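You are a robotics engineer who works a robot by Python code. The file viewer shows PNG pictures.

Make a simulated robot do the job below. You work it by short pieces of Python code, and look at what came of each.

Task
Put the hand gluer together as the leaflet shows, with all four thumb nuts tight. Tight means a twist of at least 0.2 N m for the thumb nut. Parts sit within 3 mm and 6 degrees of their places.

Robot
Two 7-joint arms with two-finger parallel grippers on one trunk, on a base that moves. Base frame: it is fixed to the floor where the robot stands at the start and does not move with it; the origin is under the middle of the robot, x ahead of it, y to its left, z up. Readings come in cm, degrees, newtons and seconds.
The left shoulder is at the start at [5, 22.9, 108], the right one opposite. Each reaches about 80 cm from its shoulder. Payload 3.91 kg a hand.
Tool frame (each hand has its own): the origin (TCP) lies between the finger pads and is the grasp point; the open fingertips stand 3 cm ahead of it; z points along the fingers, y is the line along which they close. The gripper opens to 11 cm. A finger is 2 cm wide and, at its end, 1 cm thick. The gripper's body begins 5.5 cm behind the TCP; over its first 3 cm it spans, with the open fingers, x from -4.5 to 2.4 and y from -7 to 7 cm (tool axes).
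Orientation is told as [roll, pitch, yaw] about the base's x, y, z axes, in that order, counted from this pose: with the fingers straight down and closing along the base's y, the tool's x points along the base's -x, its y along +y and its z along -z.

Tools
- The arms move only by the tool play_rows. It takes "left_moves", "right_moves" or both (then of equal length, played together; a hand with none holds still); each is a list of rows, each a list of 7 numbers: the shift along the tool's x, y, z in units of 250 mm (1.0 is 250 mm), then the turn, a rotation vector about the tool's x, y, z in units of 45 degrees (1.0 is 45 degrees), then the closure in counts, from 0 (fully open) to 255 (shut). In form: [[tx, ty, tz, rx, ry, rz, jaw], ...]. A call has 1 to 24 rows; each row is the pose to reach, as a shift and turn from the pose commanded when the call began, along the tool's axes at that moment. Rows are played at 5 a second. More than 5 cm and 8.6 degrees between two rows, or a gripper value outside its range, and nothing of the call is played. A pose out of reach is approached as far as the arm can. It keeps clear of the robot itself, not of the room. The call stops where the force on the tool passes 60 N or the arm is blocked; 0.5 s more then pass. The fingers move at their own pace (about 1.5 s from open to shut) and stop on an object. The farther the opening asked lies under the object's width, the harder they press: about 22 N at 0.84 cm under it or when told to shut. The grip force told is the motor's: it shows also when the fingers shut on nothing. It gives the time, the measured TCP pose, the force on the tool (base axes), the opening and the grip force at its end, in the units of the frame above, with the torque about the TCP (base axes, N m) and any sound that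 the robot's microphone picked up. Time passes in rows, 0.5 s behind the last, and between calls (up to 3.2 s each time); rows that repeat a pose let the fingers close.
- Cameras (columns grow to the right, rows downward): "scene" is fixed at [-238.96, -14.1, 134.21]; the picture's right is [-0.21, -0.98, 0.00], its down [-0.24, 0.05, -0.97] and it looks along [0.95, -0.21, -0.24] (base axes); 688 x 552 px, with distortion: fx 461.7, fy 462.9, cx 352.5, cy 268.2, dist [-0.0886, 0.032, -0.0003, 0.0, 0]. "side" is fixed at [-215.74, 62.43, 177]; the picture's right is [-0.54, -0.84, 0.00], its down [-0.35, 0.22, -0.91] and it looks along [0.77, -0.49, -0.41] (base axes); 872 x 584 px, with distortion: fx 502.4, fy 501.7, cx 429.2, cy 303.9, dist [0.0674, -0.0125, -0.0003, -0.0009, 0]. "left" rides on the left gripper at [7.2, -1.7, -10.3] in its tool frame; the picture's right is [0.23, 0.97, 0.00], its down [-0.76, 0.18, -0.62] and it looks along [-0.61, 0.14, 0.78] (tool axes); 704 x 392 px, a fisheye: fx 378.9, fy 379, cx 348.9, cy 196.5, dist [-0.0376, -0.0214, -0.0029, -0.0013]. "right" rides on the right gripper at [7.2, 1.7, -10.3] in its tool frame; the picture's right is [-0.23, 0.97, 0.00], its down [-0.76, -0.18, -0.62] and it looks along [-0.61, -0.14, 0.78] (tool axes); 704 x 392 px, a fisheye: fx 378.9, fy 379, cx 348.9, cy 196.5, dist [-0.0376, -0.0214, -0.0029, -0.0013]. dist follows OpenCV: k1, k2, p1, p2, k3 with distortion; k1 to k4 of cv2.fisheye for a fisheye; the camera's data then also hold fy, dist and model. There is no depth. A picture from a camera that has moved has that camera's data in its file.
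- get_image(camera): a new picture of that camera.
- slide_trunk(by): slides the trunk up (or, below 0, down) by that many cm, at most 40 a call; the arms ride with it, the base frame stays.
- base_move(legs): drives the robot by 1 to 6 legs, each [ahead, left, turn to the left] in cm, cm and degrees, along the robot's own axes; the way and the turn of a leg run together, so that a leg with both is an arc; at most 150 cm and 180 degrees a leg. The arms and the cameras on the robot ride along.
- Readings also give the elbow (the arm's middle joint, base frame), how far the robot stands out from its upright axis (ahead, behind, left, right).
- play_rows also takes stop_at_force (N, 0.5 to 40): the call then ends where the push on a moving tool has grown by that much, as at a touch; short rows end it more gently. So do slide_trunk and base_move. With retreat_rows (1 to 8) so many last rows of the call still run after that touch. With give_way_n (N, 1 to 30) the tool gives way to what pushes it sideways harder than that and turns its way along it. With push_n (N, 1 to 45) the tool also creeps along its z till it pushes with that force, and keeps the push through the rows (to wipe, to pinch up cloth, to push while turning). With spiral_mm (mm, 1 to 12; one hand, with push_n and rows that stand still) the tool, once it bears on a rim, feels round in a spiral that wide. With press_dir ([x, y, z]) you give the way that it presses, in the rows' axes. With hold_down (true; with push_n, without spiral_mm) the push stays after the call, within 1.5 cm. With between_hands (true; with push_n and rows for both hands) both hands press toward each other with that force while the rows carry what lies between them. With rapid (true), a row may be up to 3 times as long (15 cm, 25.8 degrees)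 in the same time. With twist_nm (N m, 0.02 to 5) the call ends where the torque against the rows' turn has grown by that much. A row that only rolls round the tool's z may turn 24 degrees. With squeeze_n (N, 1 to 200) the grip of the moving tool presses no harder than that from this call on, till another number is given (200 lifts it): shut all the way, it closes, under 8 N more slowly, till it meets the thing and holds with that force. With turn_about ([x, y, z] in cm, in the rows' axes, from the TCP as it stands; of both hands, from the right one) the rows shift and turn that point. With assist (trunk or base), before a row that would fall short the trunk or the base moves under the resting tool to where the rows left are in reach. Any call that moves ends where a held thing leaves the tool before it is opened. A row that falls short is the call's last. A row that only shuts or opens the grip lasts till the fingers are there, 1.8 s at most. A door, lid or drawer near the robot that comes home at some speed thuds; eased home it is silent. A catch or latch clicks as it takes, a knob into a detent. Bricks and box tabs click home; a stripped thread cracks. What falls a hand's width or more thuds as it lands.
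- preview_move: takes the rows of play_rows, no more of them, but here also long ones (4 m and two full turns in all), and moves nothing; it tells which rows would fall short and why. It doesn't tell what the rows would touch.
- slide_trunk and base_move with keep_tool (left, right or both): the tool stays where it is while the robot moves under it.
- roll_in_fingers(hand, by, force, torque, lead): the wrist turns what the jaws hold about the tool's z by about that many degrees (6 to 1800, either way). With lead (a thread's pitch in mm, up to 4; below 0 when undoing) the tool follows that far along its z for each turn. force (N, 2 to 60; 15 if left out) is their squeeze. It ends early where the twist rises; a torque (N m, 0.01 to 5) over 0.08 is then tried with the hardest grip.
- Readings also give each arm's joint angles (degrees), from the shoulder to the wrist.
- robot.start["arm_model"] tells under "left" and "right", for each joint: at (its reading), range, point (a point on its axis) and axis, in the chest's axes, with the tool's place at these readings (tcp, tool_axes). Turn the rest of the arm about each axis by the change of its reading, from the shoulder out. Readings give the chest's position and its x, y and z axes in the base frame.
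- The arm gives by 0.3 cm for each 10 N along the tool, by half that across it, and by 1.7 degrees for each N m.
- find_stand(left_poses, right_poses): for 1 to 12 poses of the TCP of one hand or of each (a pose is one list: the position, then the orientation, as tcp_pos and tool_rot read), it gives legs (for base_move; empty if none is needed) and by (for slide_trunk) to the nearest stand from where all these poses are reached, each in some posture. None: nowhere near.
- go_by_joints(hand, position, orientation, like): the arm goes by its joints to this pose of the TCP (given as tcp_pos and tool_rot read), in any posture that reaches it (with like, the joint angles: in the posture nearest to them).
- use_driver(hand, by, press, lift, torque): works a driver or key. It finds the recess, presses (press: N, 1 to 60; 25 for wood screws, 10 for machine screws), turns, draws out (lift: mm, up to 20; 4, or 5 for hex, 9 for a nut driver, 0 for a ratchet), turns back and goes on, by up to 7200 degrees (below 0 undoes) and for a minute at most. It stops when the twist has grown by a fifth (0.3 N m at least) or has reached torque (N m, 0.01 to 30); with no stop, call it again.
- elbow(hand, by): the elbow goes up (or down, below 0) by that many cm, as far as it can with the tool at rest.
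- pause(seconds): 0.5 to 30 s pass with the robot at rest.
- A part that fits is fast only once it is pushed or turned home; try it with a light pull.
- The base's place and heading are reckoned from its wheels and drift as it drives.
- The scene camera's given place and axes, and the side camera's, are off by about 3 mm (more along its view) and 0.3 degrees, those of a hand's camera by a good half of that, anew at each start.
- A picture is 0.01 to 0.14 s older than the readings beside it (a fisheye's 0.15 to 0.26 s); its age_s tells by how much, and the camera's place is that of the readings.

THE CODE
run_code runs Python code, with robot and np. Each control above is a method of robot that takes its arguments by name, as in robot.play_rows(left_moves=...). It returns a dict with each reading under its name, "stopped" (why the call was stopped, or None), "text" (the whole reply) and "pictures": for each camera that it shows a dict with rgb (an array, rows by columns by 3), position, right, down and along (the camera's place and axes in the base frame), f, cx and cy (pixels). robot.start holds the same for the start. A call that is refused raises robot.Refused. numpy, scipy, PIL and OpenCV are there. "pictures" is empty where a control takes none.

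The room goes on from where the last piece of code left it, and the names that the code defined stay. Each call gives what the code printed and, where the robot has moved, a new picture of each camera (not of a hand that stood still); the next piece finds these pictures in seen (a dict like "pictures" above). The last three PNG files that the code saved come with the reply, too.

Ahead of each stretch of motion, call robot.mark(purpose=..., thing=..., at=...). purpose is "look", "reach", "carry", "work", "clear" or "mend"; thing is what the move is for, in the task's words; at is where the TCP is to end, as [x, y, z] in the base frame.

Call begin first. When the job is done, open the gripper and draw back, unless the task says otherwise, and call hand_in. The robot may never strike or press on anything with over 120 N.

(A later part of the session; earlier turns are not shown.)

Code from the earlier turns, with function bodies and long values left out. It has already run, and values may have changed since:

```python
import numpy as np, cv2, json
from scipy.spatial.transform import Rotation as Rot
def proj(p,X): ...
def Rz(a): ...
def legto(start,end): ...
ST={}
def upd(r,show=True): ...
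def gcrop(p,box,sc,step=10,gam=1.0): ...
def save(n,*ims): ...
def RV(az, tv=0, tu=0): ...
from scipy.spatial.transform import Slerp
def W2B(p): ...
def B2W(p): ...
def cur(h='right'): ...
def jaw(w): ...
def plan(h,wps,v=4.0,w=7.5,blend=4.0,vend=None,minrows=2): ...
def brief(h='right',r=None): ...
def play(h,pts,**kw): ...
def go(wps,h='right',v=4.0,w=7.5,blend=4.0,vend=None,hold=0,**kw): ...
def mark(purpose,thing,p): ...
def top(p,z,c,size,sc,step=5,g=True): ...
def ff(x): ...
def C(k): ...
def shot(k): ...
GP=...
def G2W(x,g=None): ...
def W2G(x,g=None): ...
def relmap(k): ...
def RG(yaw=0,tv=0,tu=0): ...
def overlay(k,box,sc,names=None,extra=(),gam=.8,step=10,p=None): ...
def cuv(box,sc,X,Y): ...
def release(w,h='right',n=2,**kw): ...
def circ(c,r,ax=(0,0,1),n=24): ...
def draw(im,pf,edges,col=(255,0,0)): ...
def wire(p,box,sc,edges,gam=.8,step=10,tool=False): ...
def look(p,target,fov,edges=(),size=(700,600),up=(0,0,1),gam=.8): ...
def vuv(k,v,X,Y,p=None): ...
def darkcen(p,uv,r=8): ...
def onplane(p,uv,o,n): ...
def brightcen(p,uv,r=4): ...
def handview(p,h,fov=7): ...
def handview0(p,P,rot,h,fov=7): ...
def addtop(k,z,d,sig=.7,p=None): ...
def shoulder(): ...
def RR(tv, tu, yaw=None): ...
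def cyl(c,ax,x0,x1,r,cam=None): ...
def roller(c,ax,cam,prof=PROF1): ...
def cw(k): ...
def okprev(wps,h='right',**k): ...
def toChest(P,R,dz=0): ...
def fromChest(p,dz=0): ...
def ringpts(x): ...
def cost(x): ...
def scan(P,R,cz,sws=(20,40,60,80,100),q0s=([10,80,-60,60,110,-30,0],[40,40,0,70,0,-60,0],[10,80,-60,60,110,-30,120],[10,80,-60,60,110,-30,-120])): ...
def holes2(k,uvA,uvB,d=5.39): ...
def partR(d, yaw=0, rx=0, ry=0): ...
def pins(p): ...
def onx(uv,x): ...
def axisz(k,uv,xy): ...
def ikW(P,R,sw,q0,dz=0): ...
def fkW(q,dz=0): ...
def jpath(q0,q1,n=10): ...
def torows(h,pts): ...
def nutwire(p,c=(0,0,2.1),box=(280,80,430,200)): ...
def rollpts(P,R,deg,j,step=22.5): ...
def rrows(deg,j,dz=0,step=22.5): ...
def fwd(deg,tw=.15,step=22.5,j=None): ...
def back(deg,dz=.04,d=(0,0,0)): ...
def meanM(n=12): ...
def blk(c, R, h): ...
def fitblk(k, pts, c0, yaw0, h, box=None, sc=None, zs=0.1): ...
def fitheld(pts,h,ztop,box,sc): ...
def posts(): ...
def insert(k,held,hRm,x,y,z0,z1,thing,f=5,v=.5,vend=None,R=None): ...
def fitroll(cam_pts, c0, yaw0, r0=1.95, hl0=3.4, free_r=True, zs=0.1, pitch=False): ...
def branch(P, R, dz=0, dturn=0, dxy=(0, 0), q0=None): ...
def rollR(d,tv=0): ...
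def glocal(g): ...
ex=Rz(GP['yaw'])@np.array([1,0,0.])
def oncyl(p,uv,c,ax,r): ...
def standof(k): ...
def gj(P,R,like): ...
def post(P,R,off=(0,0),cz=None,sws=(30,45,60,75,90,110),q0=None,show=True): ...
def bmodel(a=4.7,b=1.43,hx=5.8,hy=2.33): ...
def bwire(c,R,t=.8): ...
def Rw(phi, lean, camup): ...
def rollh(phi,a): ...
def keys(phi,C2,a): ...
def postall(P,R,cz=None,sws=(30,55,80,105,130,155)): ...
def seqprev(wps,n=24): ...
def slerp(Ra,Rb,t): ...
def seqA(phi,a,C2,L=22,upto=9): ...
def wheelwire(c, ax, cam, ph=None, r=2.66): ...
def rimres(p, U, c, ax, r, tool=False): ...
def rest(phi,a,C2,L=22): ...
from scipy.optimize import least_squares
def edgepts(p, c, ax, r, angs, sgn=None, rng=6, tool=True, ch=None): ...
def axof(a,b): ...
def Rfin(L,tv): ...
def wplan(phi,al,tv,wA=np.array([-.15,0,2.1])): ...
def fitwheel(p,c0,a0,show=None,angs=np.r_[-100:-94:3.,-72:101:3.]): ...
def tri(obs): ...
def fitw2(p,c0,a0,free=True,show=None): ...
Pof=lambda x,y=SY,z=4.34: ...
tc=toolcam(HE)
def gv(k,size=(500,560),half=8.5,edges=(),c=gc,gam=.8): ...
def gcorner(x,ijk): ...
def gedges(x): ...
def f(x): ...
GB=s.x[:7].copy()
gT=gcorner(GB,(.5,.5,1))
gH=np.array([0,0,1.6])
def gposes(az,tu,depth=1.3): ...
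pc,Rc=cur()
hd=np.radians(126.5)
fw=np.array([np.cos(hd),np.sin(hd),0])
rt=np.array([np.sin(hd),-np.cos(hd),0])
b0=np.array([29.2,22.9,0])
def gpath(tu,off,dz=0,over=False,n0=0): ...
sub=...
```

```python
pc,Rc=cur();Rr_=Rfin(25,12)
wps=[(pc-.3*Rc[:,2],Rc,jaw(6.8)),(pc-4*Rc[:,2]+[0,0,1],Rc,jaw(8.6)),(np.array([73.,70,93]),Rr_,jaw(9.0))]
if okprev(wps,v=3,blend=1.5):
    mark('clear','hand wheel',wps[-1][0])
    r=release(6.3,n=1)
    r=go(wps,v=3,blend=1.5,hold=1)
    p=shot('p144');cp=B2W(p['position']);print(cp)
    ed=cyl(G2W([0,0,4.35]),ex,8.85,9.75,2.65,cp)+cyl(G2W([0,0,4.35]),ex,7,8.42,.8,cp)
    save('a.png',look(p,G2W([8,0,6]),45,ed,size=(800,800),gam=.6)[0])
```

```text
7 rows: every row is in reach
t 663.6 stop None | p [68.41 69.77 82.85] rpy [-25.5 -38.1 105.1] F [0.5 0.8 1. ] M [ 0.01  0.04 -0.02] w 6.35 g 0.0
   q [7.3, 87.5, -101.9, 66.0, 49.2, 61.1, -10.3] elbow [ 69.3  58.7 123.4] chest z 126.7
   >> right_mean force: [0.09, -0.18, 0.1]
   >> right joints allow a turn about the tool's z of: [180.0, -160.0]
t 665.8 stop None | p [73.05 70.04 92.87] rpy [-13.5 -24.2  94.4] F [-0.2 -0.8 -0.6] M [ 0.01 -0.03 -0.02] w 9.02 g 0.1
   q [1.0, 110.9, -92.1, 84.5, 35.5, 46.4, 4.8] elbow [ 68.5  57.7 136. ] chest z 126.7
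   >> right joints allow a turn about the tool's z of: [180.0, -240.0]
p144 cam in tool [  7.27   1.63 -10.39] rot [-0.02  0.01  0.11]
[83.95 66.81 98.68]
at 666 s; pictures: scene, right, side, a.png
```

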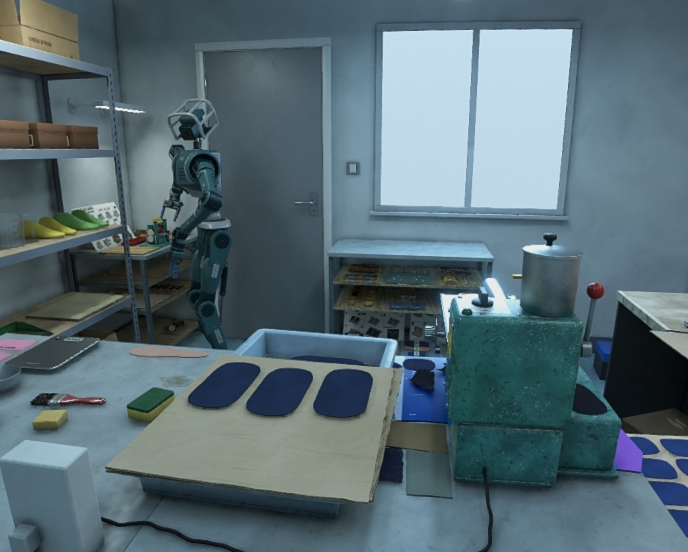

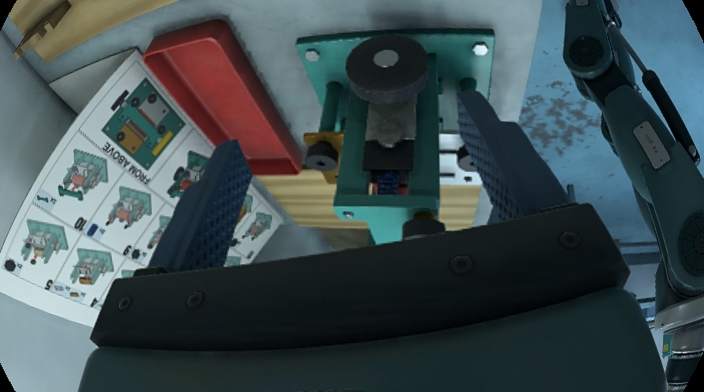

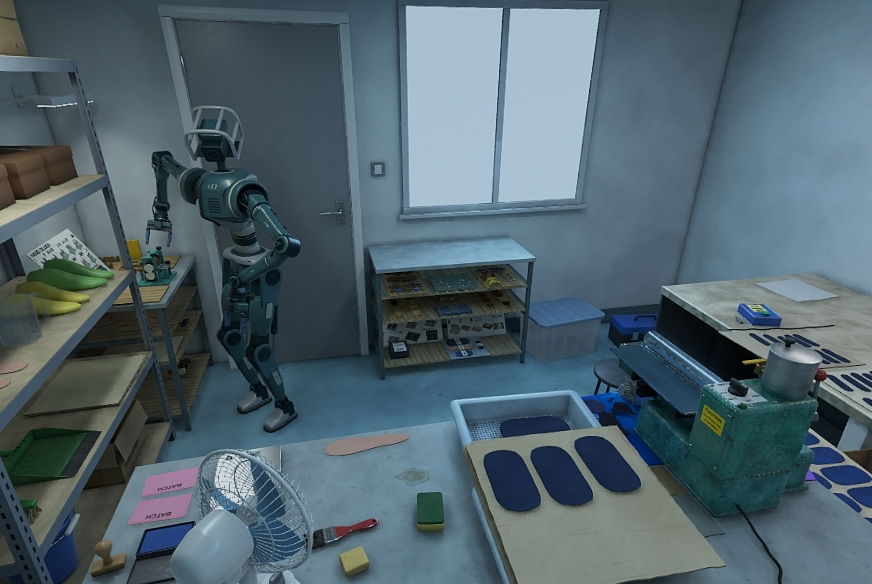

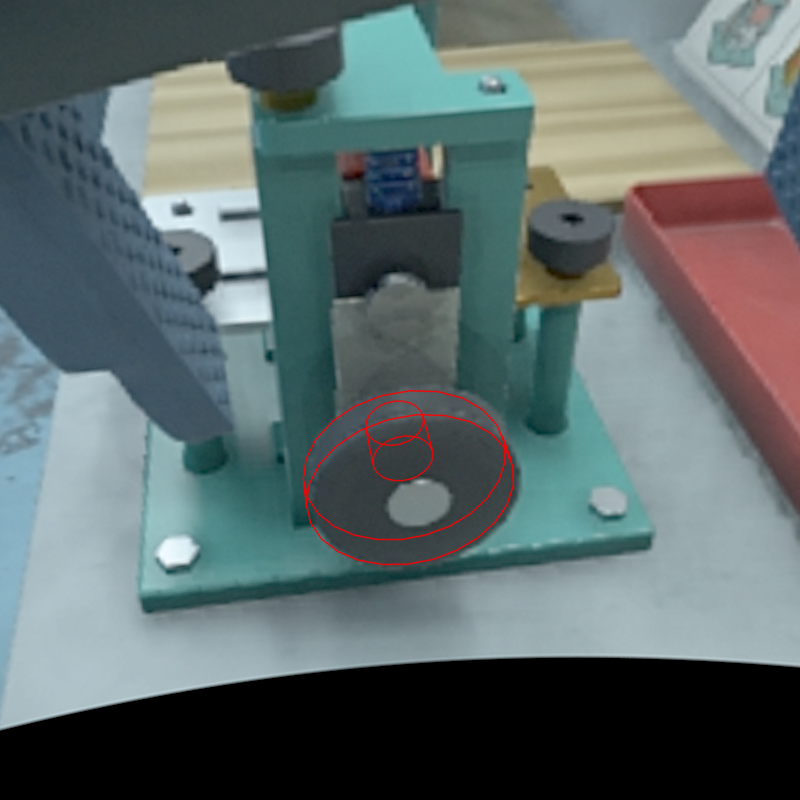

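```python
TU=40;(Pp,Rp),(Pq,Rq)=gposes(90,TU);Ppre=Pp-4.5*Rp[:,2];off=(2.0,5.1)
o=post(Ppre,Rp,off=off,sws=(60,90,110,130));post(Pp,Rp,off=off,sws=(60,90,110,130))
q0=ST['right_joint angles']
for sw,q1,e in o[1:3]:
    print(sw)
    for t in np.linspace(0,1,9):
        P,R,pts=fkW((1-t)*np.array(q0)+t*np.array(q1));P=P+[*off,0];print('  %.2f'%t,'tcp',np.round(P,1),'z',np.round(R[:,2],2),'y',np.round(R[:,1],2),'cam',np.round(P+R@[7.2,1.7,-10.3],0),'elb',np.round(pts[3]+[*off,0]),'wr',np.round(pts[5]+[*off,0]))
```

```text
(60, [-6, 59, 27, 47, 14, -76, -94], [68, 61, 111])
     (90, [-14, 70, 6, 47, 39, -70, -83], [70, 62, 116])
     (110, [-12, 78, -14, 47, 55, -65, -77], [71, 64, 119])
     (130, [19, 84, -63, 47, 71, -57, -73], [70, 66, 122])
     (60, [8, 60, 16, 26, 14, -62, -97], [66, 65, 112])
     (90, [7, 67, -14, 26, 40, -59, -90], [67, 65, 114])
     (110, [13, 71, -38, 26, 58, -56, -87], [67, 66, 116])
     (130, [24, 73, -68, 26, 76, -51, -85], [67, 67, 117])
90
  0.00 tcp [75.1 75.  93.1] z [-0.42  0.2  -0.89] y [-0.02 -0.98 -0.21] cam [86. 72. 99.] elb [ 70.  63. 136.] wr [ 83.  71. 110.]
  0.12 tcp [74.1 82.9 90.6] z [-0.29  0.34 -0.89] y [ 0.18 -0.9  -0.41] cam [84. 80. 98.] elb [ 71.  64. 133.] wr [ 80.  76. 107.]
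  0.25 tcp [73.3 90.2 89.8] z [-0.16  0.5  -0.85] y [ 0.33 -0.79 -0.52] cam [82. 86. 98.] elb [ 71.  64. 131.] wr [ 76.  81. 106.]
  0.38 tcp [73.6 96.2 90.5] z [-0.    0.63 -0.78] y [ 0.43 -0.7  -0.57] cam [ 81.  91. 100.] elb [ 71.  65. 128.] wr [ 74.  84. 105.]
  0.50 tcp [ 75.3 100.2  91.9] z [ 0.18  0.69 -0.7 ] y [ 0.48 -0.69 -0.55] cam [ 80.  94. 102.] elb [ 71.  65. 125.] wr [ 72.  87. 105.]
  0.62 tcp [ 78.4 101.6  93.2] z [ 0.38  0.65 -0.66] y [ 0.45 -0.75 -0.48] cam [ 81.  94. 103.] elb [ 71.  65. 123.] wr [ 71.  89. 106.]
  0.75 tcp [ 82.3 100.2  93.7] z [ 0.55  0.51 -0.65] y [ 0.36 -0.86 -0.37] cam [ 83.  94. 105.] elb [ 70.  64. 121.] wr [ 72.  90. 106.]
  0.88 tcp [86.  96.1 93. ] z [ 0.65  0.29 -0.7 ] y [ 0.19 -0.96 -0.22] cam [ 85.  91. 105.] elb [ 70.  63. 118.] wr [ 74.  91. 106.]
  1.00 tcp [88.5 89.7 91.2] z [ 0.64 -0.   -0.77] y [-0.01 -1.   -0.  ] cam [ 87.  88. 104.] elb [ 70.  62. 116.] wr [ 76.  90. 106.]
110
  0.00 tcp [75.1 75.  93.1] z [-0.42  0.2  -0.89] y [-0.02 -0.98 -0.21] cam [86. 72. 99.] elb [ 70.  63. 136.] wr [ 83.  71. 110.]
  0.12 tcp [75.6 82.2 91. ] z [-0.27  0.35 -0.9 ] y [ 0.13 -0.91 -0.39] cam [85. 79. 98.] elb [ 71.  64. 134.] wr [ 81.  76. 108.]
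  0.25 tcp [76.4 88.6 90.4] z [-0.11  0.49 -0.87] y [ 0.26 -0.83 -0.5 ] cam [85. 84. 99.] elb [ 71.  64. 132.] wr [ 78.  79. 107.]
  0.38 tcp [77.6 93.8 90.8] z [ 0.06  0.59 -0.81] y [ 0.35 -0.77 -0.53] cam [ 84.  88. 100.] elb [ 71.  65. 129.] wr [ 76.  83. 106.]
  0.50 tcp [79.6 97.1 91.7] z [ 0.25  0.62 -0.75] y [ 0.39 -0.77 -0.51] cam [ 84.  91. 102.] elb [ 71.  65. 127.] wr [ 75.  85. 106.]
  0.62 tcp [82.2 98.3 92.6] z [ 0.42  0.57 -0.7 ] y [ 0.37 -0.82 -0.44] cam [ 84.  92. 103.] elb [ 71.  65. 125.] wr [ 74.  87. 106.]
  0.75 tcp [84.9 97.3 92.9] z [ 0.57  0.44 -0.69] y [ 0.28 -0.9  -0.34] cam [ 85.  91. 104.] elb [ 71.  65. 123.] wr [ 74.  89. 106.]
  0.88 tcp [87.3 94.3 92.6] z [ 0.65  0.24 -0.72] y [ 0.14 -0.97 -0.19] cam [ 86.  90. 104.] elb [ 71.  64. 121.] wr [ 75.  90. 106.]
  1.00 tcp [88.6 89.7 91.6] z [ 0.64 -0.01 -0.77] y [-0.02 -1.    0.  ] cam [ 87.  88. 104.] elb [ 70.  64. 120.] wr [ 76.  90. 106.]
at 666 s; pictures: none, as the robot has not moved
```

```python
Ppre=Pp-6*Rp[:,2]
b=ST['robot x, y, heading'];st=[*B2W([b[0],b[1],0])[:2],b[2]+20];print(st)
leg=legto(st,[31.2,28.0,126.5]);print(leg)
mark('reach','gear guard',Pp)
r=upd(robot.base_move(legs=[[float(x) for x in leg]]),False);brief('right',r)
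b=ST['robot x, y, heading'];print(B2W([b[0],b[1],0]),b[2]+20)
if not r['stopped']:
    o=post(Ppre,Rp,sws=(110,));jpath(ST['right_joint angles'],o[0][1],8)
    r=gj(Ppre,Rp,o[0][1])
    p=shot('p145')
    save('a.png',wire(p,(200,0,560,260),3,gedges(GB),gam=.7,step=20))
```

```text
[np.float64(29.17469590538371), np.float64(22.878048842250227), 126.5]
[np.float64(2.9), np.float64(-4.7), 0.0]
t 667.2 stop None | p [75.04 75.02 92.96] rpy [-13.5 -24.2  94.4] F [-0.5  0.1  0.2] M [ 0.   -0.01  0.  ] w 9.02 g 0.1
   q [1.1, 110.9, -92.1, 84.4, 35.6, 46.4, 4.8] elbow [ 70.5  62.7 135.9] chest z 126.7
[30.77 27.84  0.  ] 126.6
     (110, [-21, 79, -5, 52, 54, -67, -75], [71, 63, 120])
0.0 tcp [75.  75.2 93.1] tip [73.8 75.8 90.4] z [-0.42  0.2  -0.89] cam [86. 72. 99.] elb [ 70.  63. 136.] wr [ 83.  71. 110.]
0.1 tcp [75.2 82.2 91. ] tip [74.3 83.2 88.3] z [-0.27  0.34 -0.9 ] cam [85. 79. 98.] elb [ 70.  64. 134.] wr [ 80.  76. 108.]
0.2 tcp [75.5 88.5 90.2] tip [75.1 89.9 87.5] z [-0.12  0.47 -0.87] cam [84. 84. 98.] elb [ 70.  64. 132.] wr [ 78.  80. 107.]
0.4 tcp [76.3 93.6 90.4] tip [76.5 95.3 87.9] z [ 0.05  0.57 -0.82] cam [ 83.  88. 100.] elb [ 70.  65. 130.] wr [ 75.  83. 106.]
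0.5 tcp [78.  96.9 91.2] tip [78.7 98.7 88.9] z [ 0.23  0.61 -0.76] cam [ 83.  91. 101.] elb [ 70.  65. 128.] wr [ 74.  85. 106.]
0.6 tcp [80.4 98.1 92.1] tip [81.6 99.8 89.9] z [ 0.4   0.56 -0.72] cam [ 83.  92. 103.] elb [ 71.  65. 126.] wr [ 73.  87. 106.]
0.8 tcp [83.2 97.2 92.7] tip [84.9 98.5 90.5] z [ 0.55  0.44 -0.71] cam [ 84.  91. 104.] elb [ 71.  65. 124.] wr [ 73.  89. 106.]
0.9 tcp [85.8 94.2 92.7] tip [87.7 94.9 90.6] z [ 0.64  0.24 -0.73] cam [ 85.  90. 105.] elb [ 71.  64. 122.] wr [ 74.  90. 107.]
1.0 tcp [87.6 89.6 92.4] tip [89.5 89.6 90.1] z [ 0.64 -0.01 -0.76] cam [ 86.  88. 105.] elb [ 71.  63. 120.] wr [ 75.  90. 107.]
t 670.3 stop None | p [87.71 89.61 92.34] rpy [-0.2 40.2 89.3] F [-0.1 -0.5  0.1] M [-0.03  0.01 -0.01] w 9.02 g 0.0
   q [-19.5, 78.7, -6.5, 51.4, 53.7, -66.6, -75.0] elbow [ 70.8  63.2 120.3] chest z 127.03
p145 cam in tool [  7.33   1.67 -10.36] rot [ 0.15  0.05 -0.02]
at 670 s; pictures: scene, right, left, side, a.png
```

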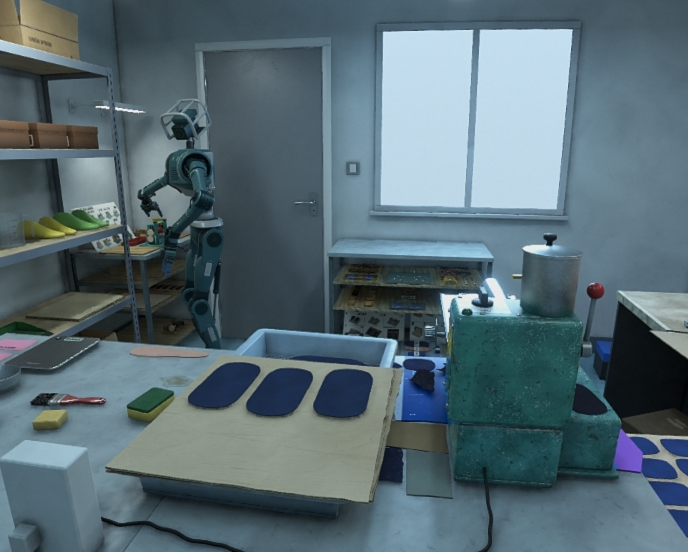

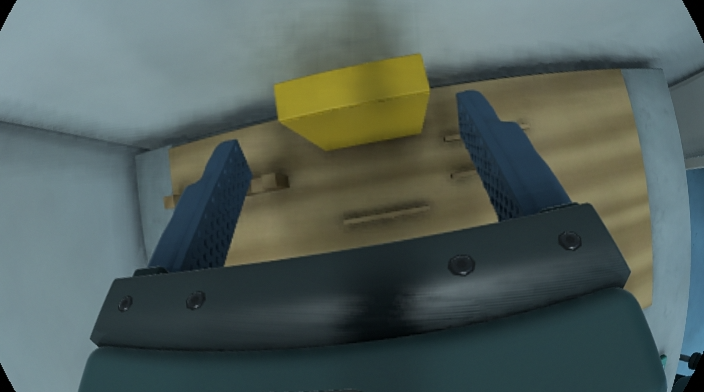

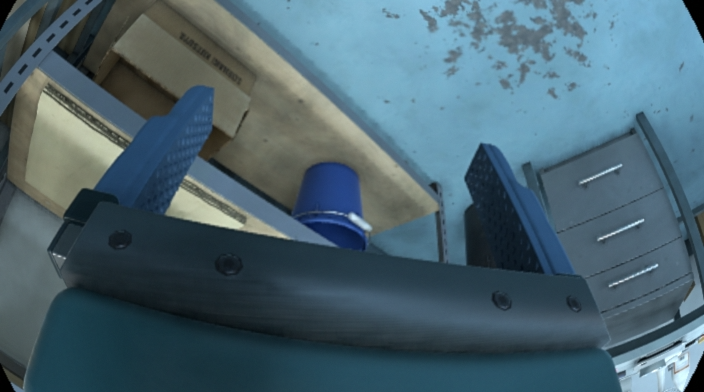

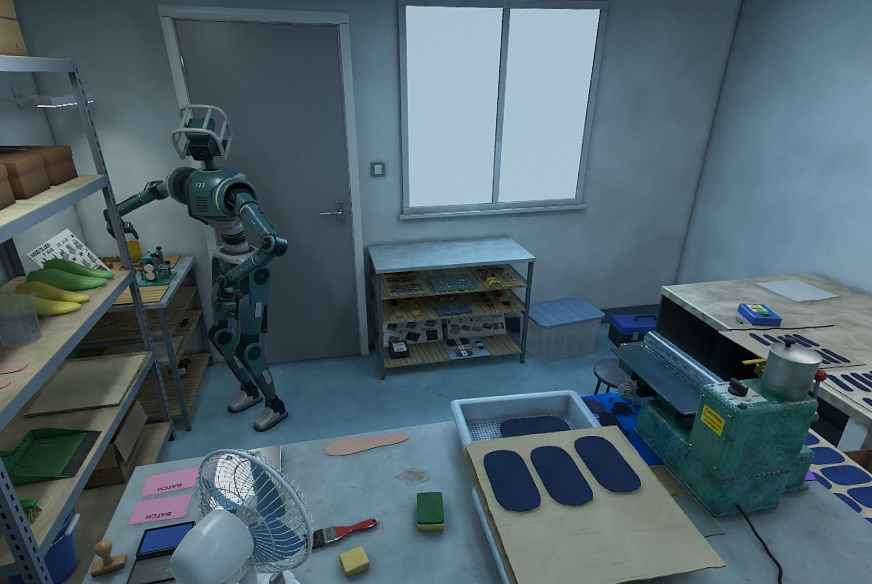

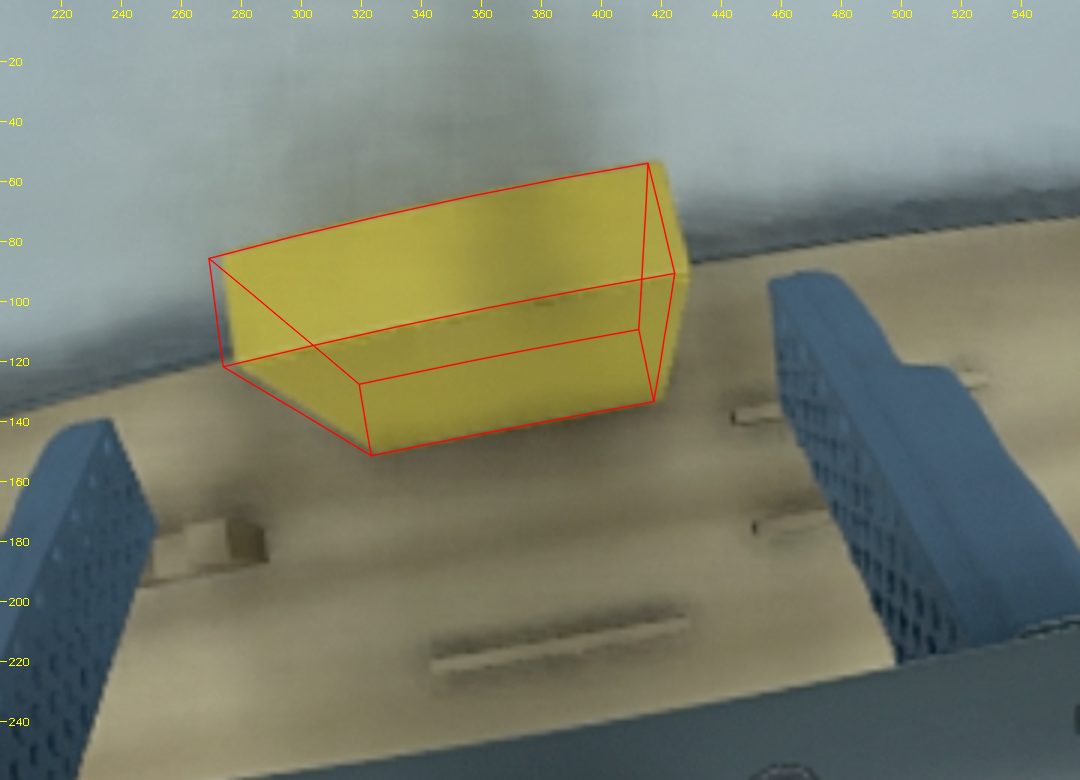

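```python
bb=(200,0,560,260)
ob={(1,1,1):(224,256),(1,0,1):(662,159),(0,0,1):(689,270),(0,1,1):(235,362),(0,1,0):(379,454),(0,0,0):(663,400)}
pk=C('p145')
s=least_squares(lambda x:np.r_[np.concatenate([proj(pk,W2B(gcorner(x,k)))-cuv(bb,3,*q) for k,q in ob.items()])/.6,(x[4:]-GB[4:])/.05],GB);print(s.x,np.round(s.fun,1))
GB=s.x.copy();gT=gcorner(GB,(.5,.5,1));print(gT,gT-cur()[0])
(Pp,Rp),(Pq,Rq)=gposes(90,TU)
def gp2(over,o=(0,0,0)):
    w=[(Pp,Rp),(Pp+[-.5,0,3],Rp)];o=np.array(o)
    if over: w2=[(np.array([72,80,104.5]),Rq),(Pq+[0,0,17],Rq)]
    else: w2=[(np.array([68,83,99.5]),Rq),(Pq+[-1.2,9.5,11.8],Rq),(Pq+[-.5,1,11.8],Rq)]
    return w+[(P-o,R) for P,R in w2+[(Pq+[0,0,11],Rq),(Pq,Rq)]]
for o in((0,0,0),(-5,-3,0),(-10,-3,0),(-15,-3,0)):
    for over in(False,True): print(o,over,end=' ');seqprev(gp2(over,o))
save('a.png',top(pk,76.3,(93,88),(14,40),20,1))
```

```text
[92.52 89.35 76.8  -0.56  1.9   7.3  11.17] [-1.2 -0.6  0.   0.7  0.1 -0.1  0.8  0.5  0.4 -0.3 -0.2 -0.4 -0.2  0.   0. ]
[92.52 89.35 87.98] [ 4.81 -0.26 -4.36]
(0, 0, 0) False 21 every row is in reach
(0, 0, 0) True 22 right hand would fall short: row 19, 20, 21 (row 19: joint 1, 2 at its end (1 is at the shoulder); short by 1.0 cm and 0.0 degrees; another posture of the arm reaches the last pose; with assist the robot looks for a place from which the rows are in reach)
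(-5, -3, 0) False 20 every row is in reach
(-5, -3, 0) True 20 right hand would fall short: row 18, 19 (row 18: joint 1, 2 at its end (1 is at the shoulder); short by 1.7 cm and 0.0 degrees; another posture of the arm reaches the last pose; with assist the robot looks for a place from which the rows are in reach)
(-10, -3, 0) False 19 every row is in reach
(-10, -3, 0) True 20 every row is in reach
(-15, -3, 0) False 18 every row is in reach
(-15, -3, 0) True 19 every row is in reach
at 670 s; pictures: scene, side, a.png
```

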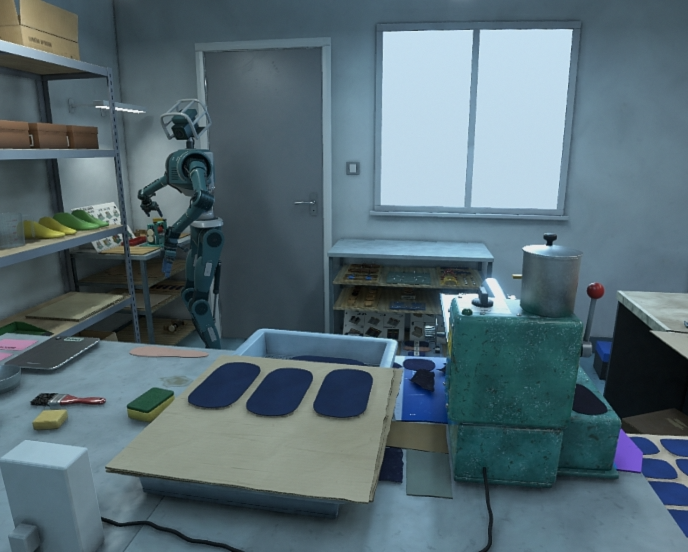

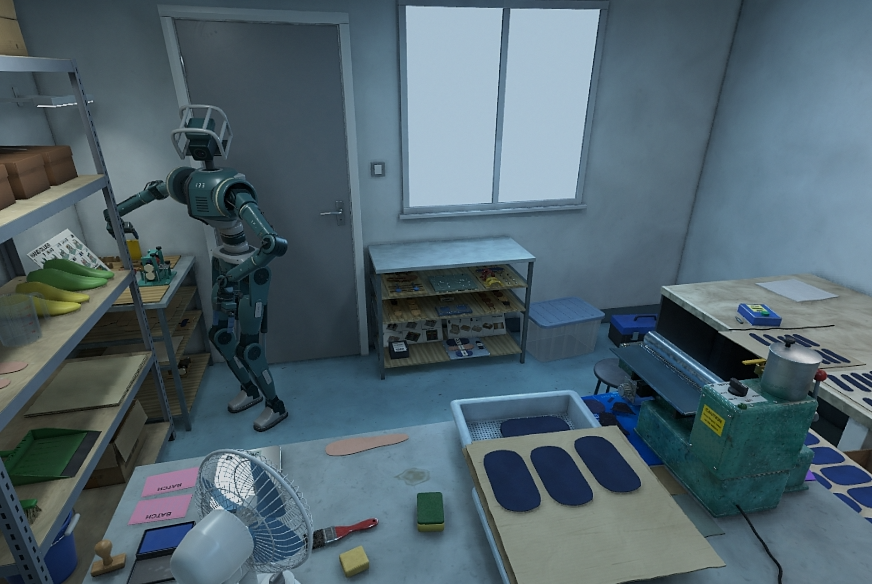

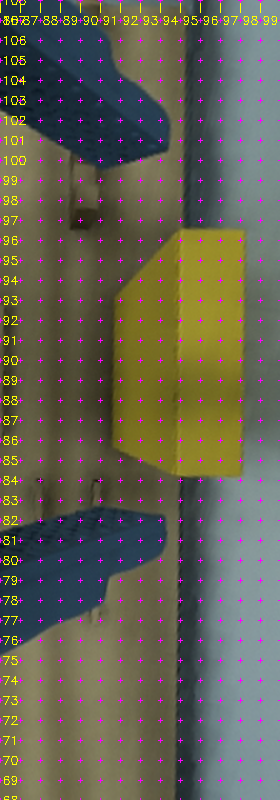

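```python
(Pp,Rp),(Pq,Rq)=gposes(90,TU,1.4)
m=relmap('p145');Pg,Rg=m(Pp,Rp);print(Pp,Pg)
wps=[(Pg-2.5*Rg[:,2],Rg,jaw(8.8)),(Pg,Rg,jaw(8.4))]
if okprev(wps,v=1.5,blend=1):
    mark('reach','gear guard',Pg)
    r=go(wps,v=1.5,blend=1,hold=1,stop_at_force=5)
    p=shot('p146')
    save('a.png',wire(p,(200,0,560,260),3,gedges(GB),gam=.7,step=20))
```

```text
[91.49 89.36 87.8 ] [91.34 89.37 87.79]
6 rows: every row is in reach
t 673.1 stop None | p [91.18 89.4  87.82] rpy [ 0.2 39.7 89.4] F [ 0.2  0.2 -0.3] M [0.02 0.02 0.02] w 8.48 g 0.1
   q [4.4, 67.6, -14.5, 28.5, 42.8, -59.1, -88.7] elbow [ 67.6  64.7 115. ] chest z 127.03
   >> right joints allow a turn about the tool's z of: [270.0, -80.0]
p146 cam in tool [  7.46   1.71 -10.47] rot [ 0.33  0.11 -0.01]
at 673 s; pictures: scene, right, side, a.png
```

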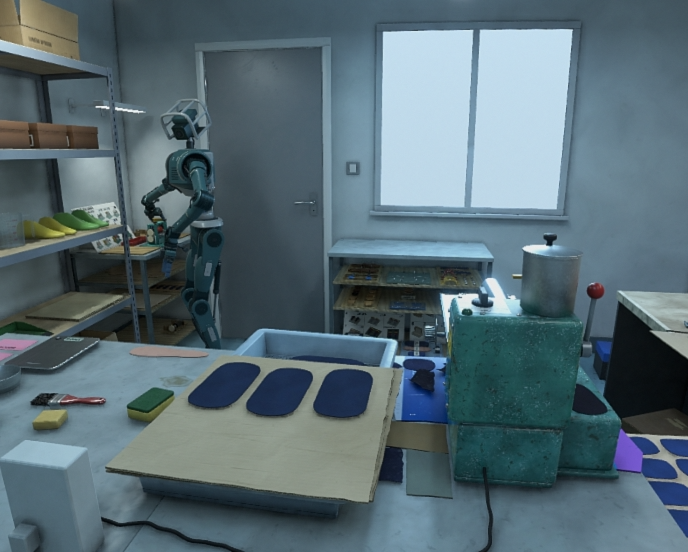

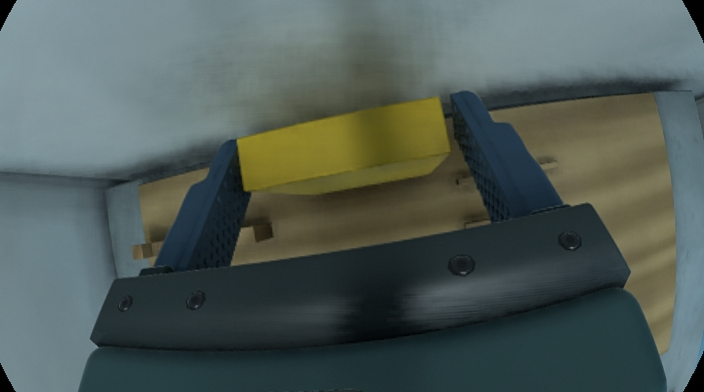

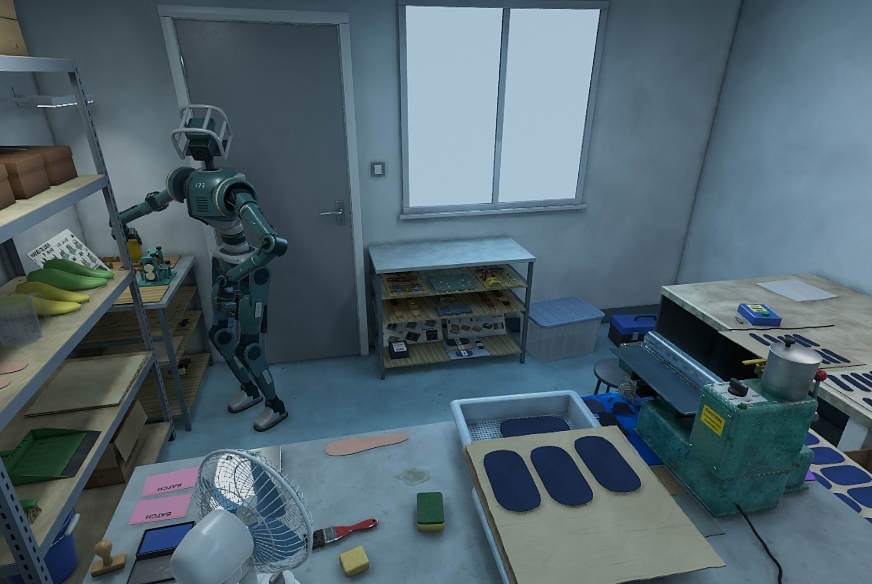

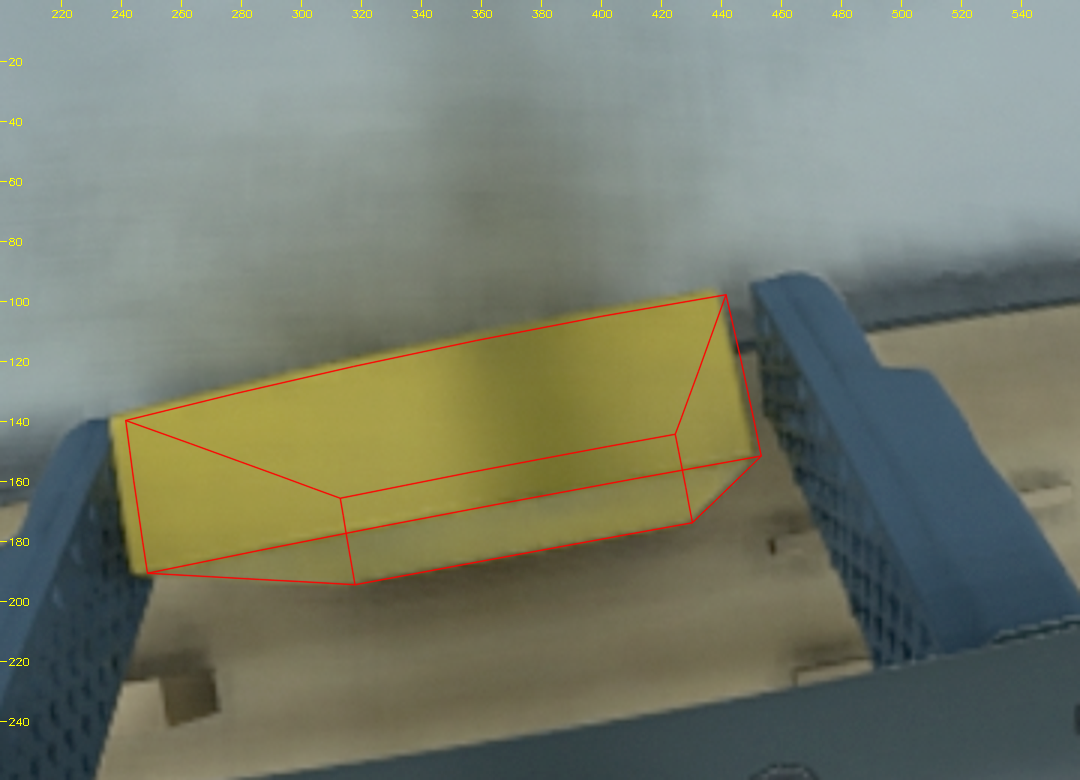

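```python
def gfit(ob,bb,sc,x0=None,dims=None):
    # guard's pose in the tool frame: centre of its top, and its axes
    dims=GB[4:] if dims is None else dims;Rn=RV(90,0,TU).T
    loc=lambda k:np.array([(k[0]-.5)*dims[0],(k[1]-.5)*dims[1],(k[2]-1)*dims[2]])
    def f(x):
        R=Rn@Rot.from_rotvec(np.radians(x[3:6])).as_matrix()
        return np.concatenate([proj(tc,x[:3]+R@loc(k))-cuv(bb,sc,*q) for k,q in ob.items()])
    s=least_squares(f,[.9,0,.5,0,0,0]);print(np.round(s.x,2),np.round(s.fun,1))
    return s.x[:3],Rn@Rot.from_rotvec(np.radians(s.x[3:6])).as_matrix()
gt,gR=gfit({(1,1,1):(109,417),(1,0,1):(717,289),(0,0,1):(753,456),(0,1,1):(133,575),(0,1,0):(345,585),(0,0,0):(688,521)},bb,3)
pc,Rc=cur();print('grip point',gt-gR[:,2]*1.4,'axes in room',np.round(Rc@gR,3))
if abs(gt[1])<.3:
    Pg=pc+Rc[:,1]*gt[1]
    r=play('right',[(Pg,Rc,jaw(7.9))]+[(Pg,Rc,jaw(6.4))]*2)
    p=shot('p147');save('a.png',gcrop(p,(220,80,480,215),5,10,.7))
```

```text
[ 1.01 -0.1   0.59 -0.03 -0.27 -0.03] [ 0.1  0.7  0.2  0.4  0.2 -0.6 -0.6 -0.5  0.5 -0.3 -0.4  0.2]
grip point [ 0.12 -0.09  1.66] axes in room [[ 1.    0.01  0.  ]
 [-0.01  1.    0.  ]
 [-0.   -0.    1.  ]]
t 674.5 stop None | p [91.28 89.37 87.92] rpy [ 0.2 39.8 89.4] F [-0.4  0.4  0.6] M [0.05 0.01 0.  ] w 7.38 g 21.9
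   q [7.6, 66.9, -15.4, 25.9, 41.5, -58.9, -90.0] elbow [ 66.8  65.  114.6] chest z 127.03
   >> right_mean force: [0.1, 0.07, 0.22]
   >> right joints allow a turn about the tool's z of: [270.0, -80.0]
p147 cam in tool [  7.43   1.48 -10.39] rot [0.05 0.05 0.2 ]
at 675 s; pictures: scene, right, side, a.png
```

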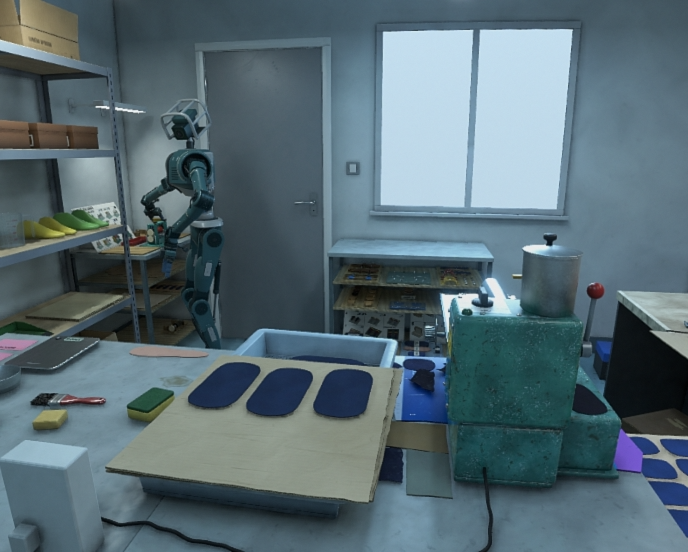

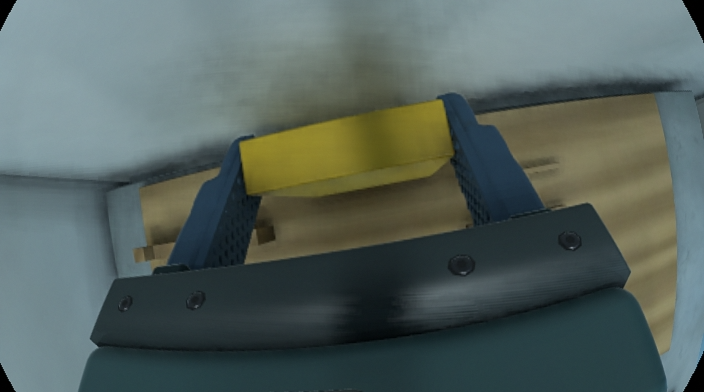

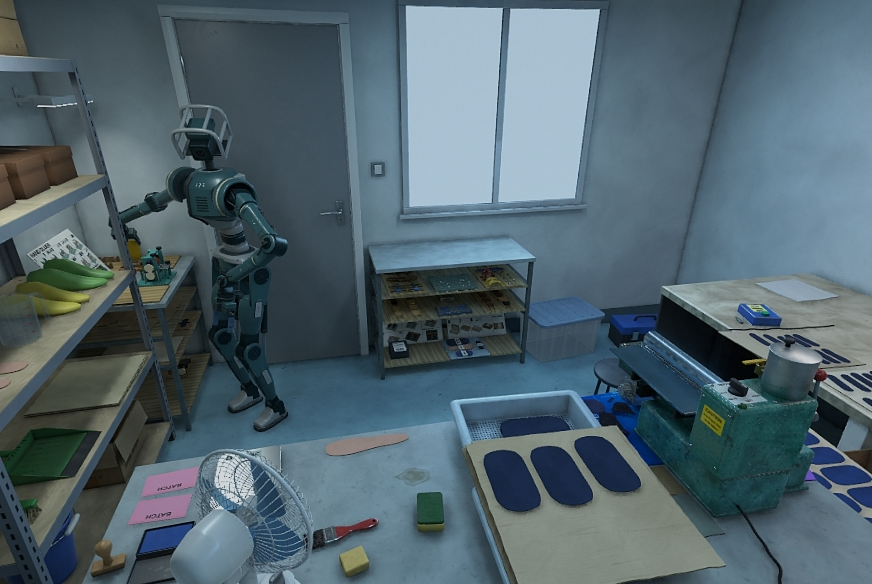

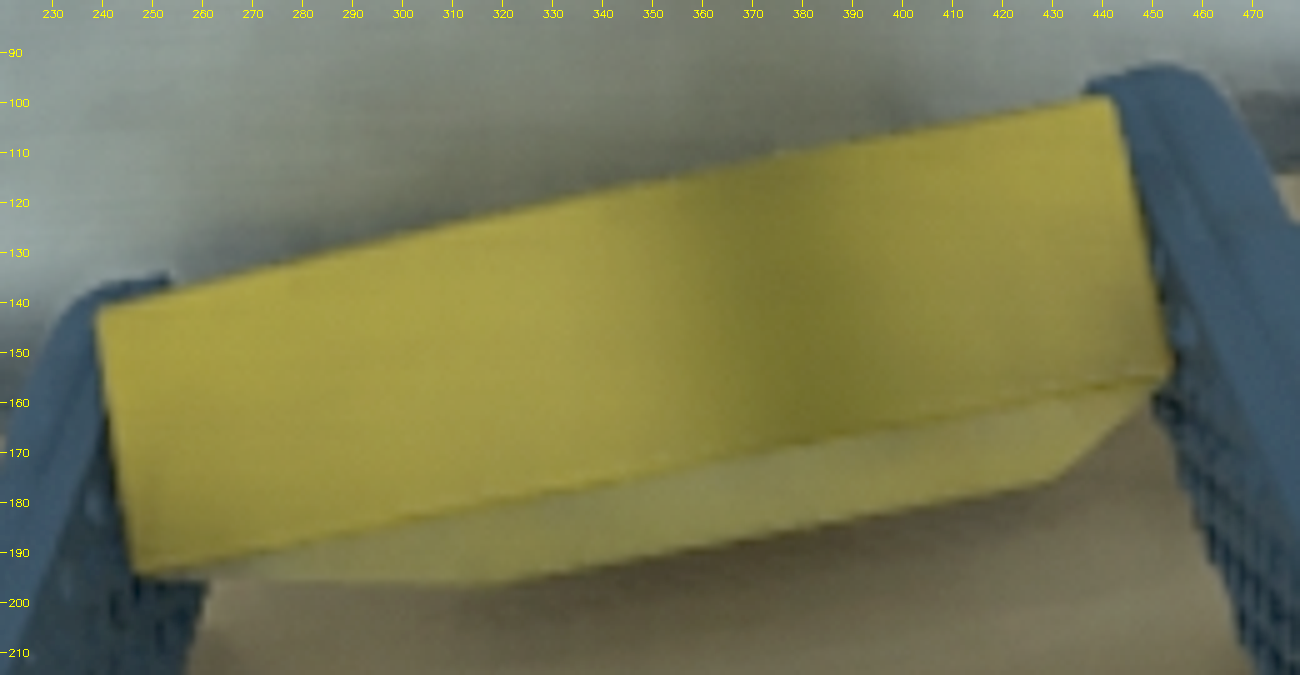

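```python
bg=(220,80,480,215);GD=np.array([1.92,7.38,11.2])
gt,gR=gfit({(1,1,1):(94,308),(1,0,1):(1112,93),(0,0,1):(1174,369),(0,1,1):(132,578),(0,1,0):(490,585),(0,0,0):(1056,481)},bg,5,dims=GD)
gB=gt-gR[:,2]*GD[2];pc,Rc=cur();print('bottom in room',pc+Rc@gB,np.round(Rc@gR,3))
Rq=Rz(GP['yaw'])@gR.T
Q=lambda x,y,z:G2W([x,y,z])-Rq@gB
wps=[(pc+[-.4,0,3],Rc),(np.array([70,84,88.2])-Rq@gB,Rq),(Q(-10.3,9.8,11.8),Rq),(Q(-9.6,2.5,11.8),Rq),(Q(-9.15,0,11.6),Rq)]
okprev(wps,v=3.5,blend=3,vend=1.2);seqprev(wps+[(Q(-9.05,0,7),Rq),(Q(-9.05,0,-.3),Rq)]);
post(Q(-9.05,0,11.6),Rq,sws=(90,110,130,150));post(Q(-9.05,0,0),Rq,sws=(90,110,130,150));
pts=plan('right',wps,v=3.5,blend=3,vend=1.2);print([np.round(W2G(P+R@gB),1).tolist() for P,R,_ in pts])
```

```text
[ 0.88 -0.02  0.6  -0.23  0.03  0.22] [-0.1  1.   0.2  0.2  0.  -0.  -0.1 -1.1 -0.5  0.3  0.5 -0.4]
bottom in room [92.29 89.3  76.82] [[ 1.    0.01  0.  ]
 [-0.01  1.    0.01]
 [-0.   -0.01  1.  ]]
21 rows: every row is in reach
20 every row is in reach
     (90, [66, 73, -91, 127, 72, -115, 5], [64, 71, 123])
     (110, [102, 68, -132, 127, 79, -102, 8], [61, 72, 128])
     (90, [33, 63, -71, 113, 53, -109, 0], [63, 68, 114])
     (110, [69, 62, -115, 113, 66, -95, 9], [59, 73, 120])
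     (130, [92, 51, -146, 113, 76, -79, 14], [53, 76, 126])
[[34.3, 19.7, 1.3], [32.2, 19.2, 3.6], [29.2, 18.4, 4.8], [26.2, 17.6, 6.0], [23.2, 16.8, 7.1], [20.2, 16.0, 8.3], [17.2, 15.2, 9.5], [14.2, 14.4, 10.6], [11.0, 13.7, 11.3], [7.7, 13.1, 11.4], [4.4, 12.5, 11.5], [1.2, 11.9, 11.6], [-2.1, 11.3, 11.6], [-5.4, 10.7, 11.7], [-8.6, 9.9, 11.8], [-10.0, 7.1, 11.8], [-9.7, 3.8, 11.8], [-9.5, 2.1, 11.7], [-9.3, 1.0, 11.7], [-9.2, 0.2, 11.6], [-9.2, 0.0, 11.6]]
at 675 s; pictures: scene, side
```

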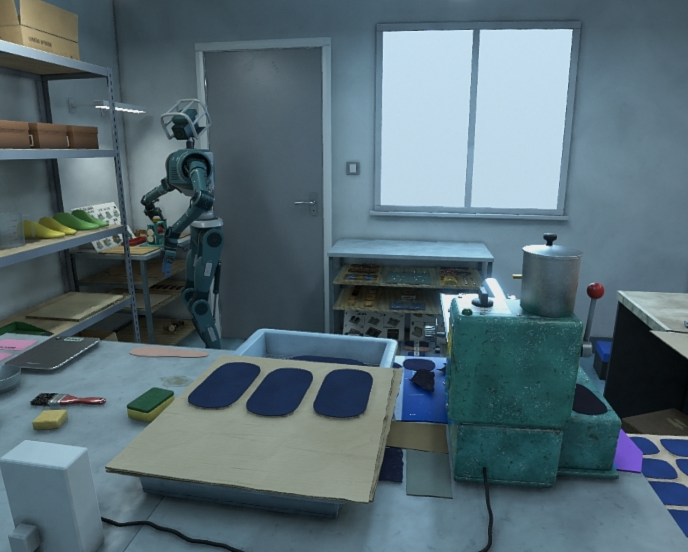

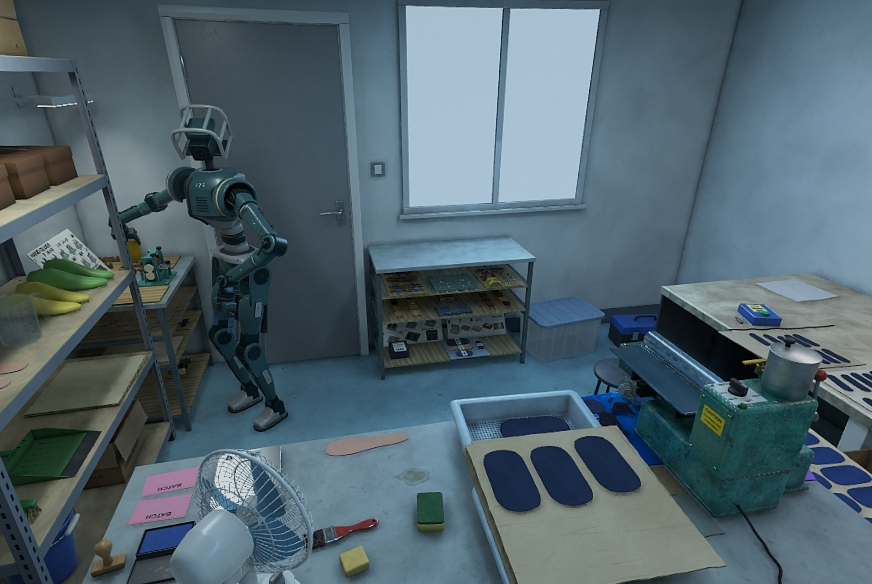

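```python
w1=[(pc+[-.4,0,3],Rc),(np.array([70,84,88.2])-Rq@gB,Rq),(Q(-6,11,11.8),Rq),(Q(-9.9,8.2,11.8),Rq)]
if okprev(w1,v=3.5,blend=3):
    mark('carry','gear guard',Q(-9.05,0,0))
    r=go(w1,v=3.5,blend=3,hold=3)
    p=shot('p148');gl=glocal(GP);nm={n:G2W(gl[n]) for n in gl if n.startswith(('sc','pl','nut','rod','t','sL'))}
    save('a.png',overlay('p148',(330,0,704,280),3.4,nm,gam=.7,step=20))
    seqprev([(Q(-9.15,0,11.6),Rq),(Q(-9.05,0,7),Rq),(Q(-9.05,0,-.3),Rq)]);
```

```text
17 rows: every row is in reach
t 678.6 stop None | p [46.67 78.93 99.81] rpy [ 0.1 40.  88.6] F [-0.5 -1.3 -0.7] M [-0.   -0.02  0.  ] w 7.38 g 21.8
   q [-54.3, 135.5, 13.2, 110.6, 97.0, -76.7, -6.4] elbow [ 52.1  73.5 138.2] chest z 126.62
   >> right_mean force: [-0.2, 0.07, -0.75]
   >> right joints allow a turn about the tool's z of: [180.0, -160.0]
p148 cam in tool [  7.48   1.68 -10.37] rot [0.09 0.09 0.12]
7 right hand would fall short: row 5, 6, 7 (row 5: joint 1, 2 at its end (1 is at the shoulder); short by 1.9 cm and 0.0 degrees; another posture of the arm reaches the last pose; with assist the robot looks for a place from which the rows are in reach)
at 679 s; pictures: scene, right, side, a.png
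```

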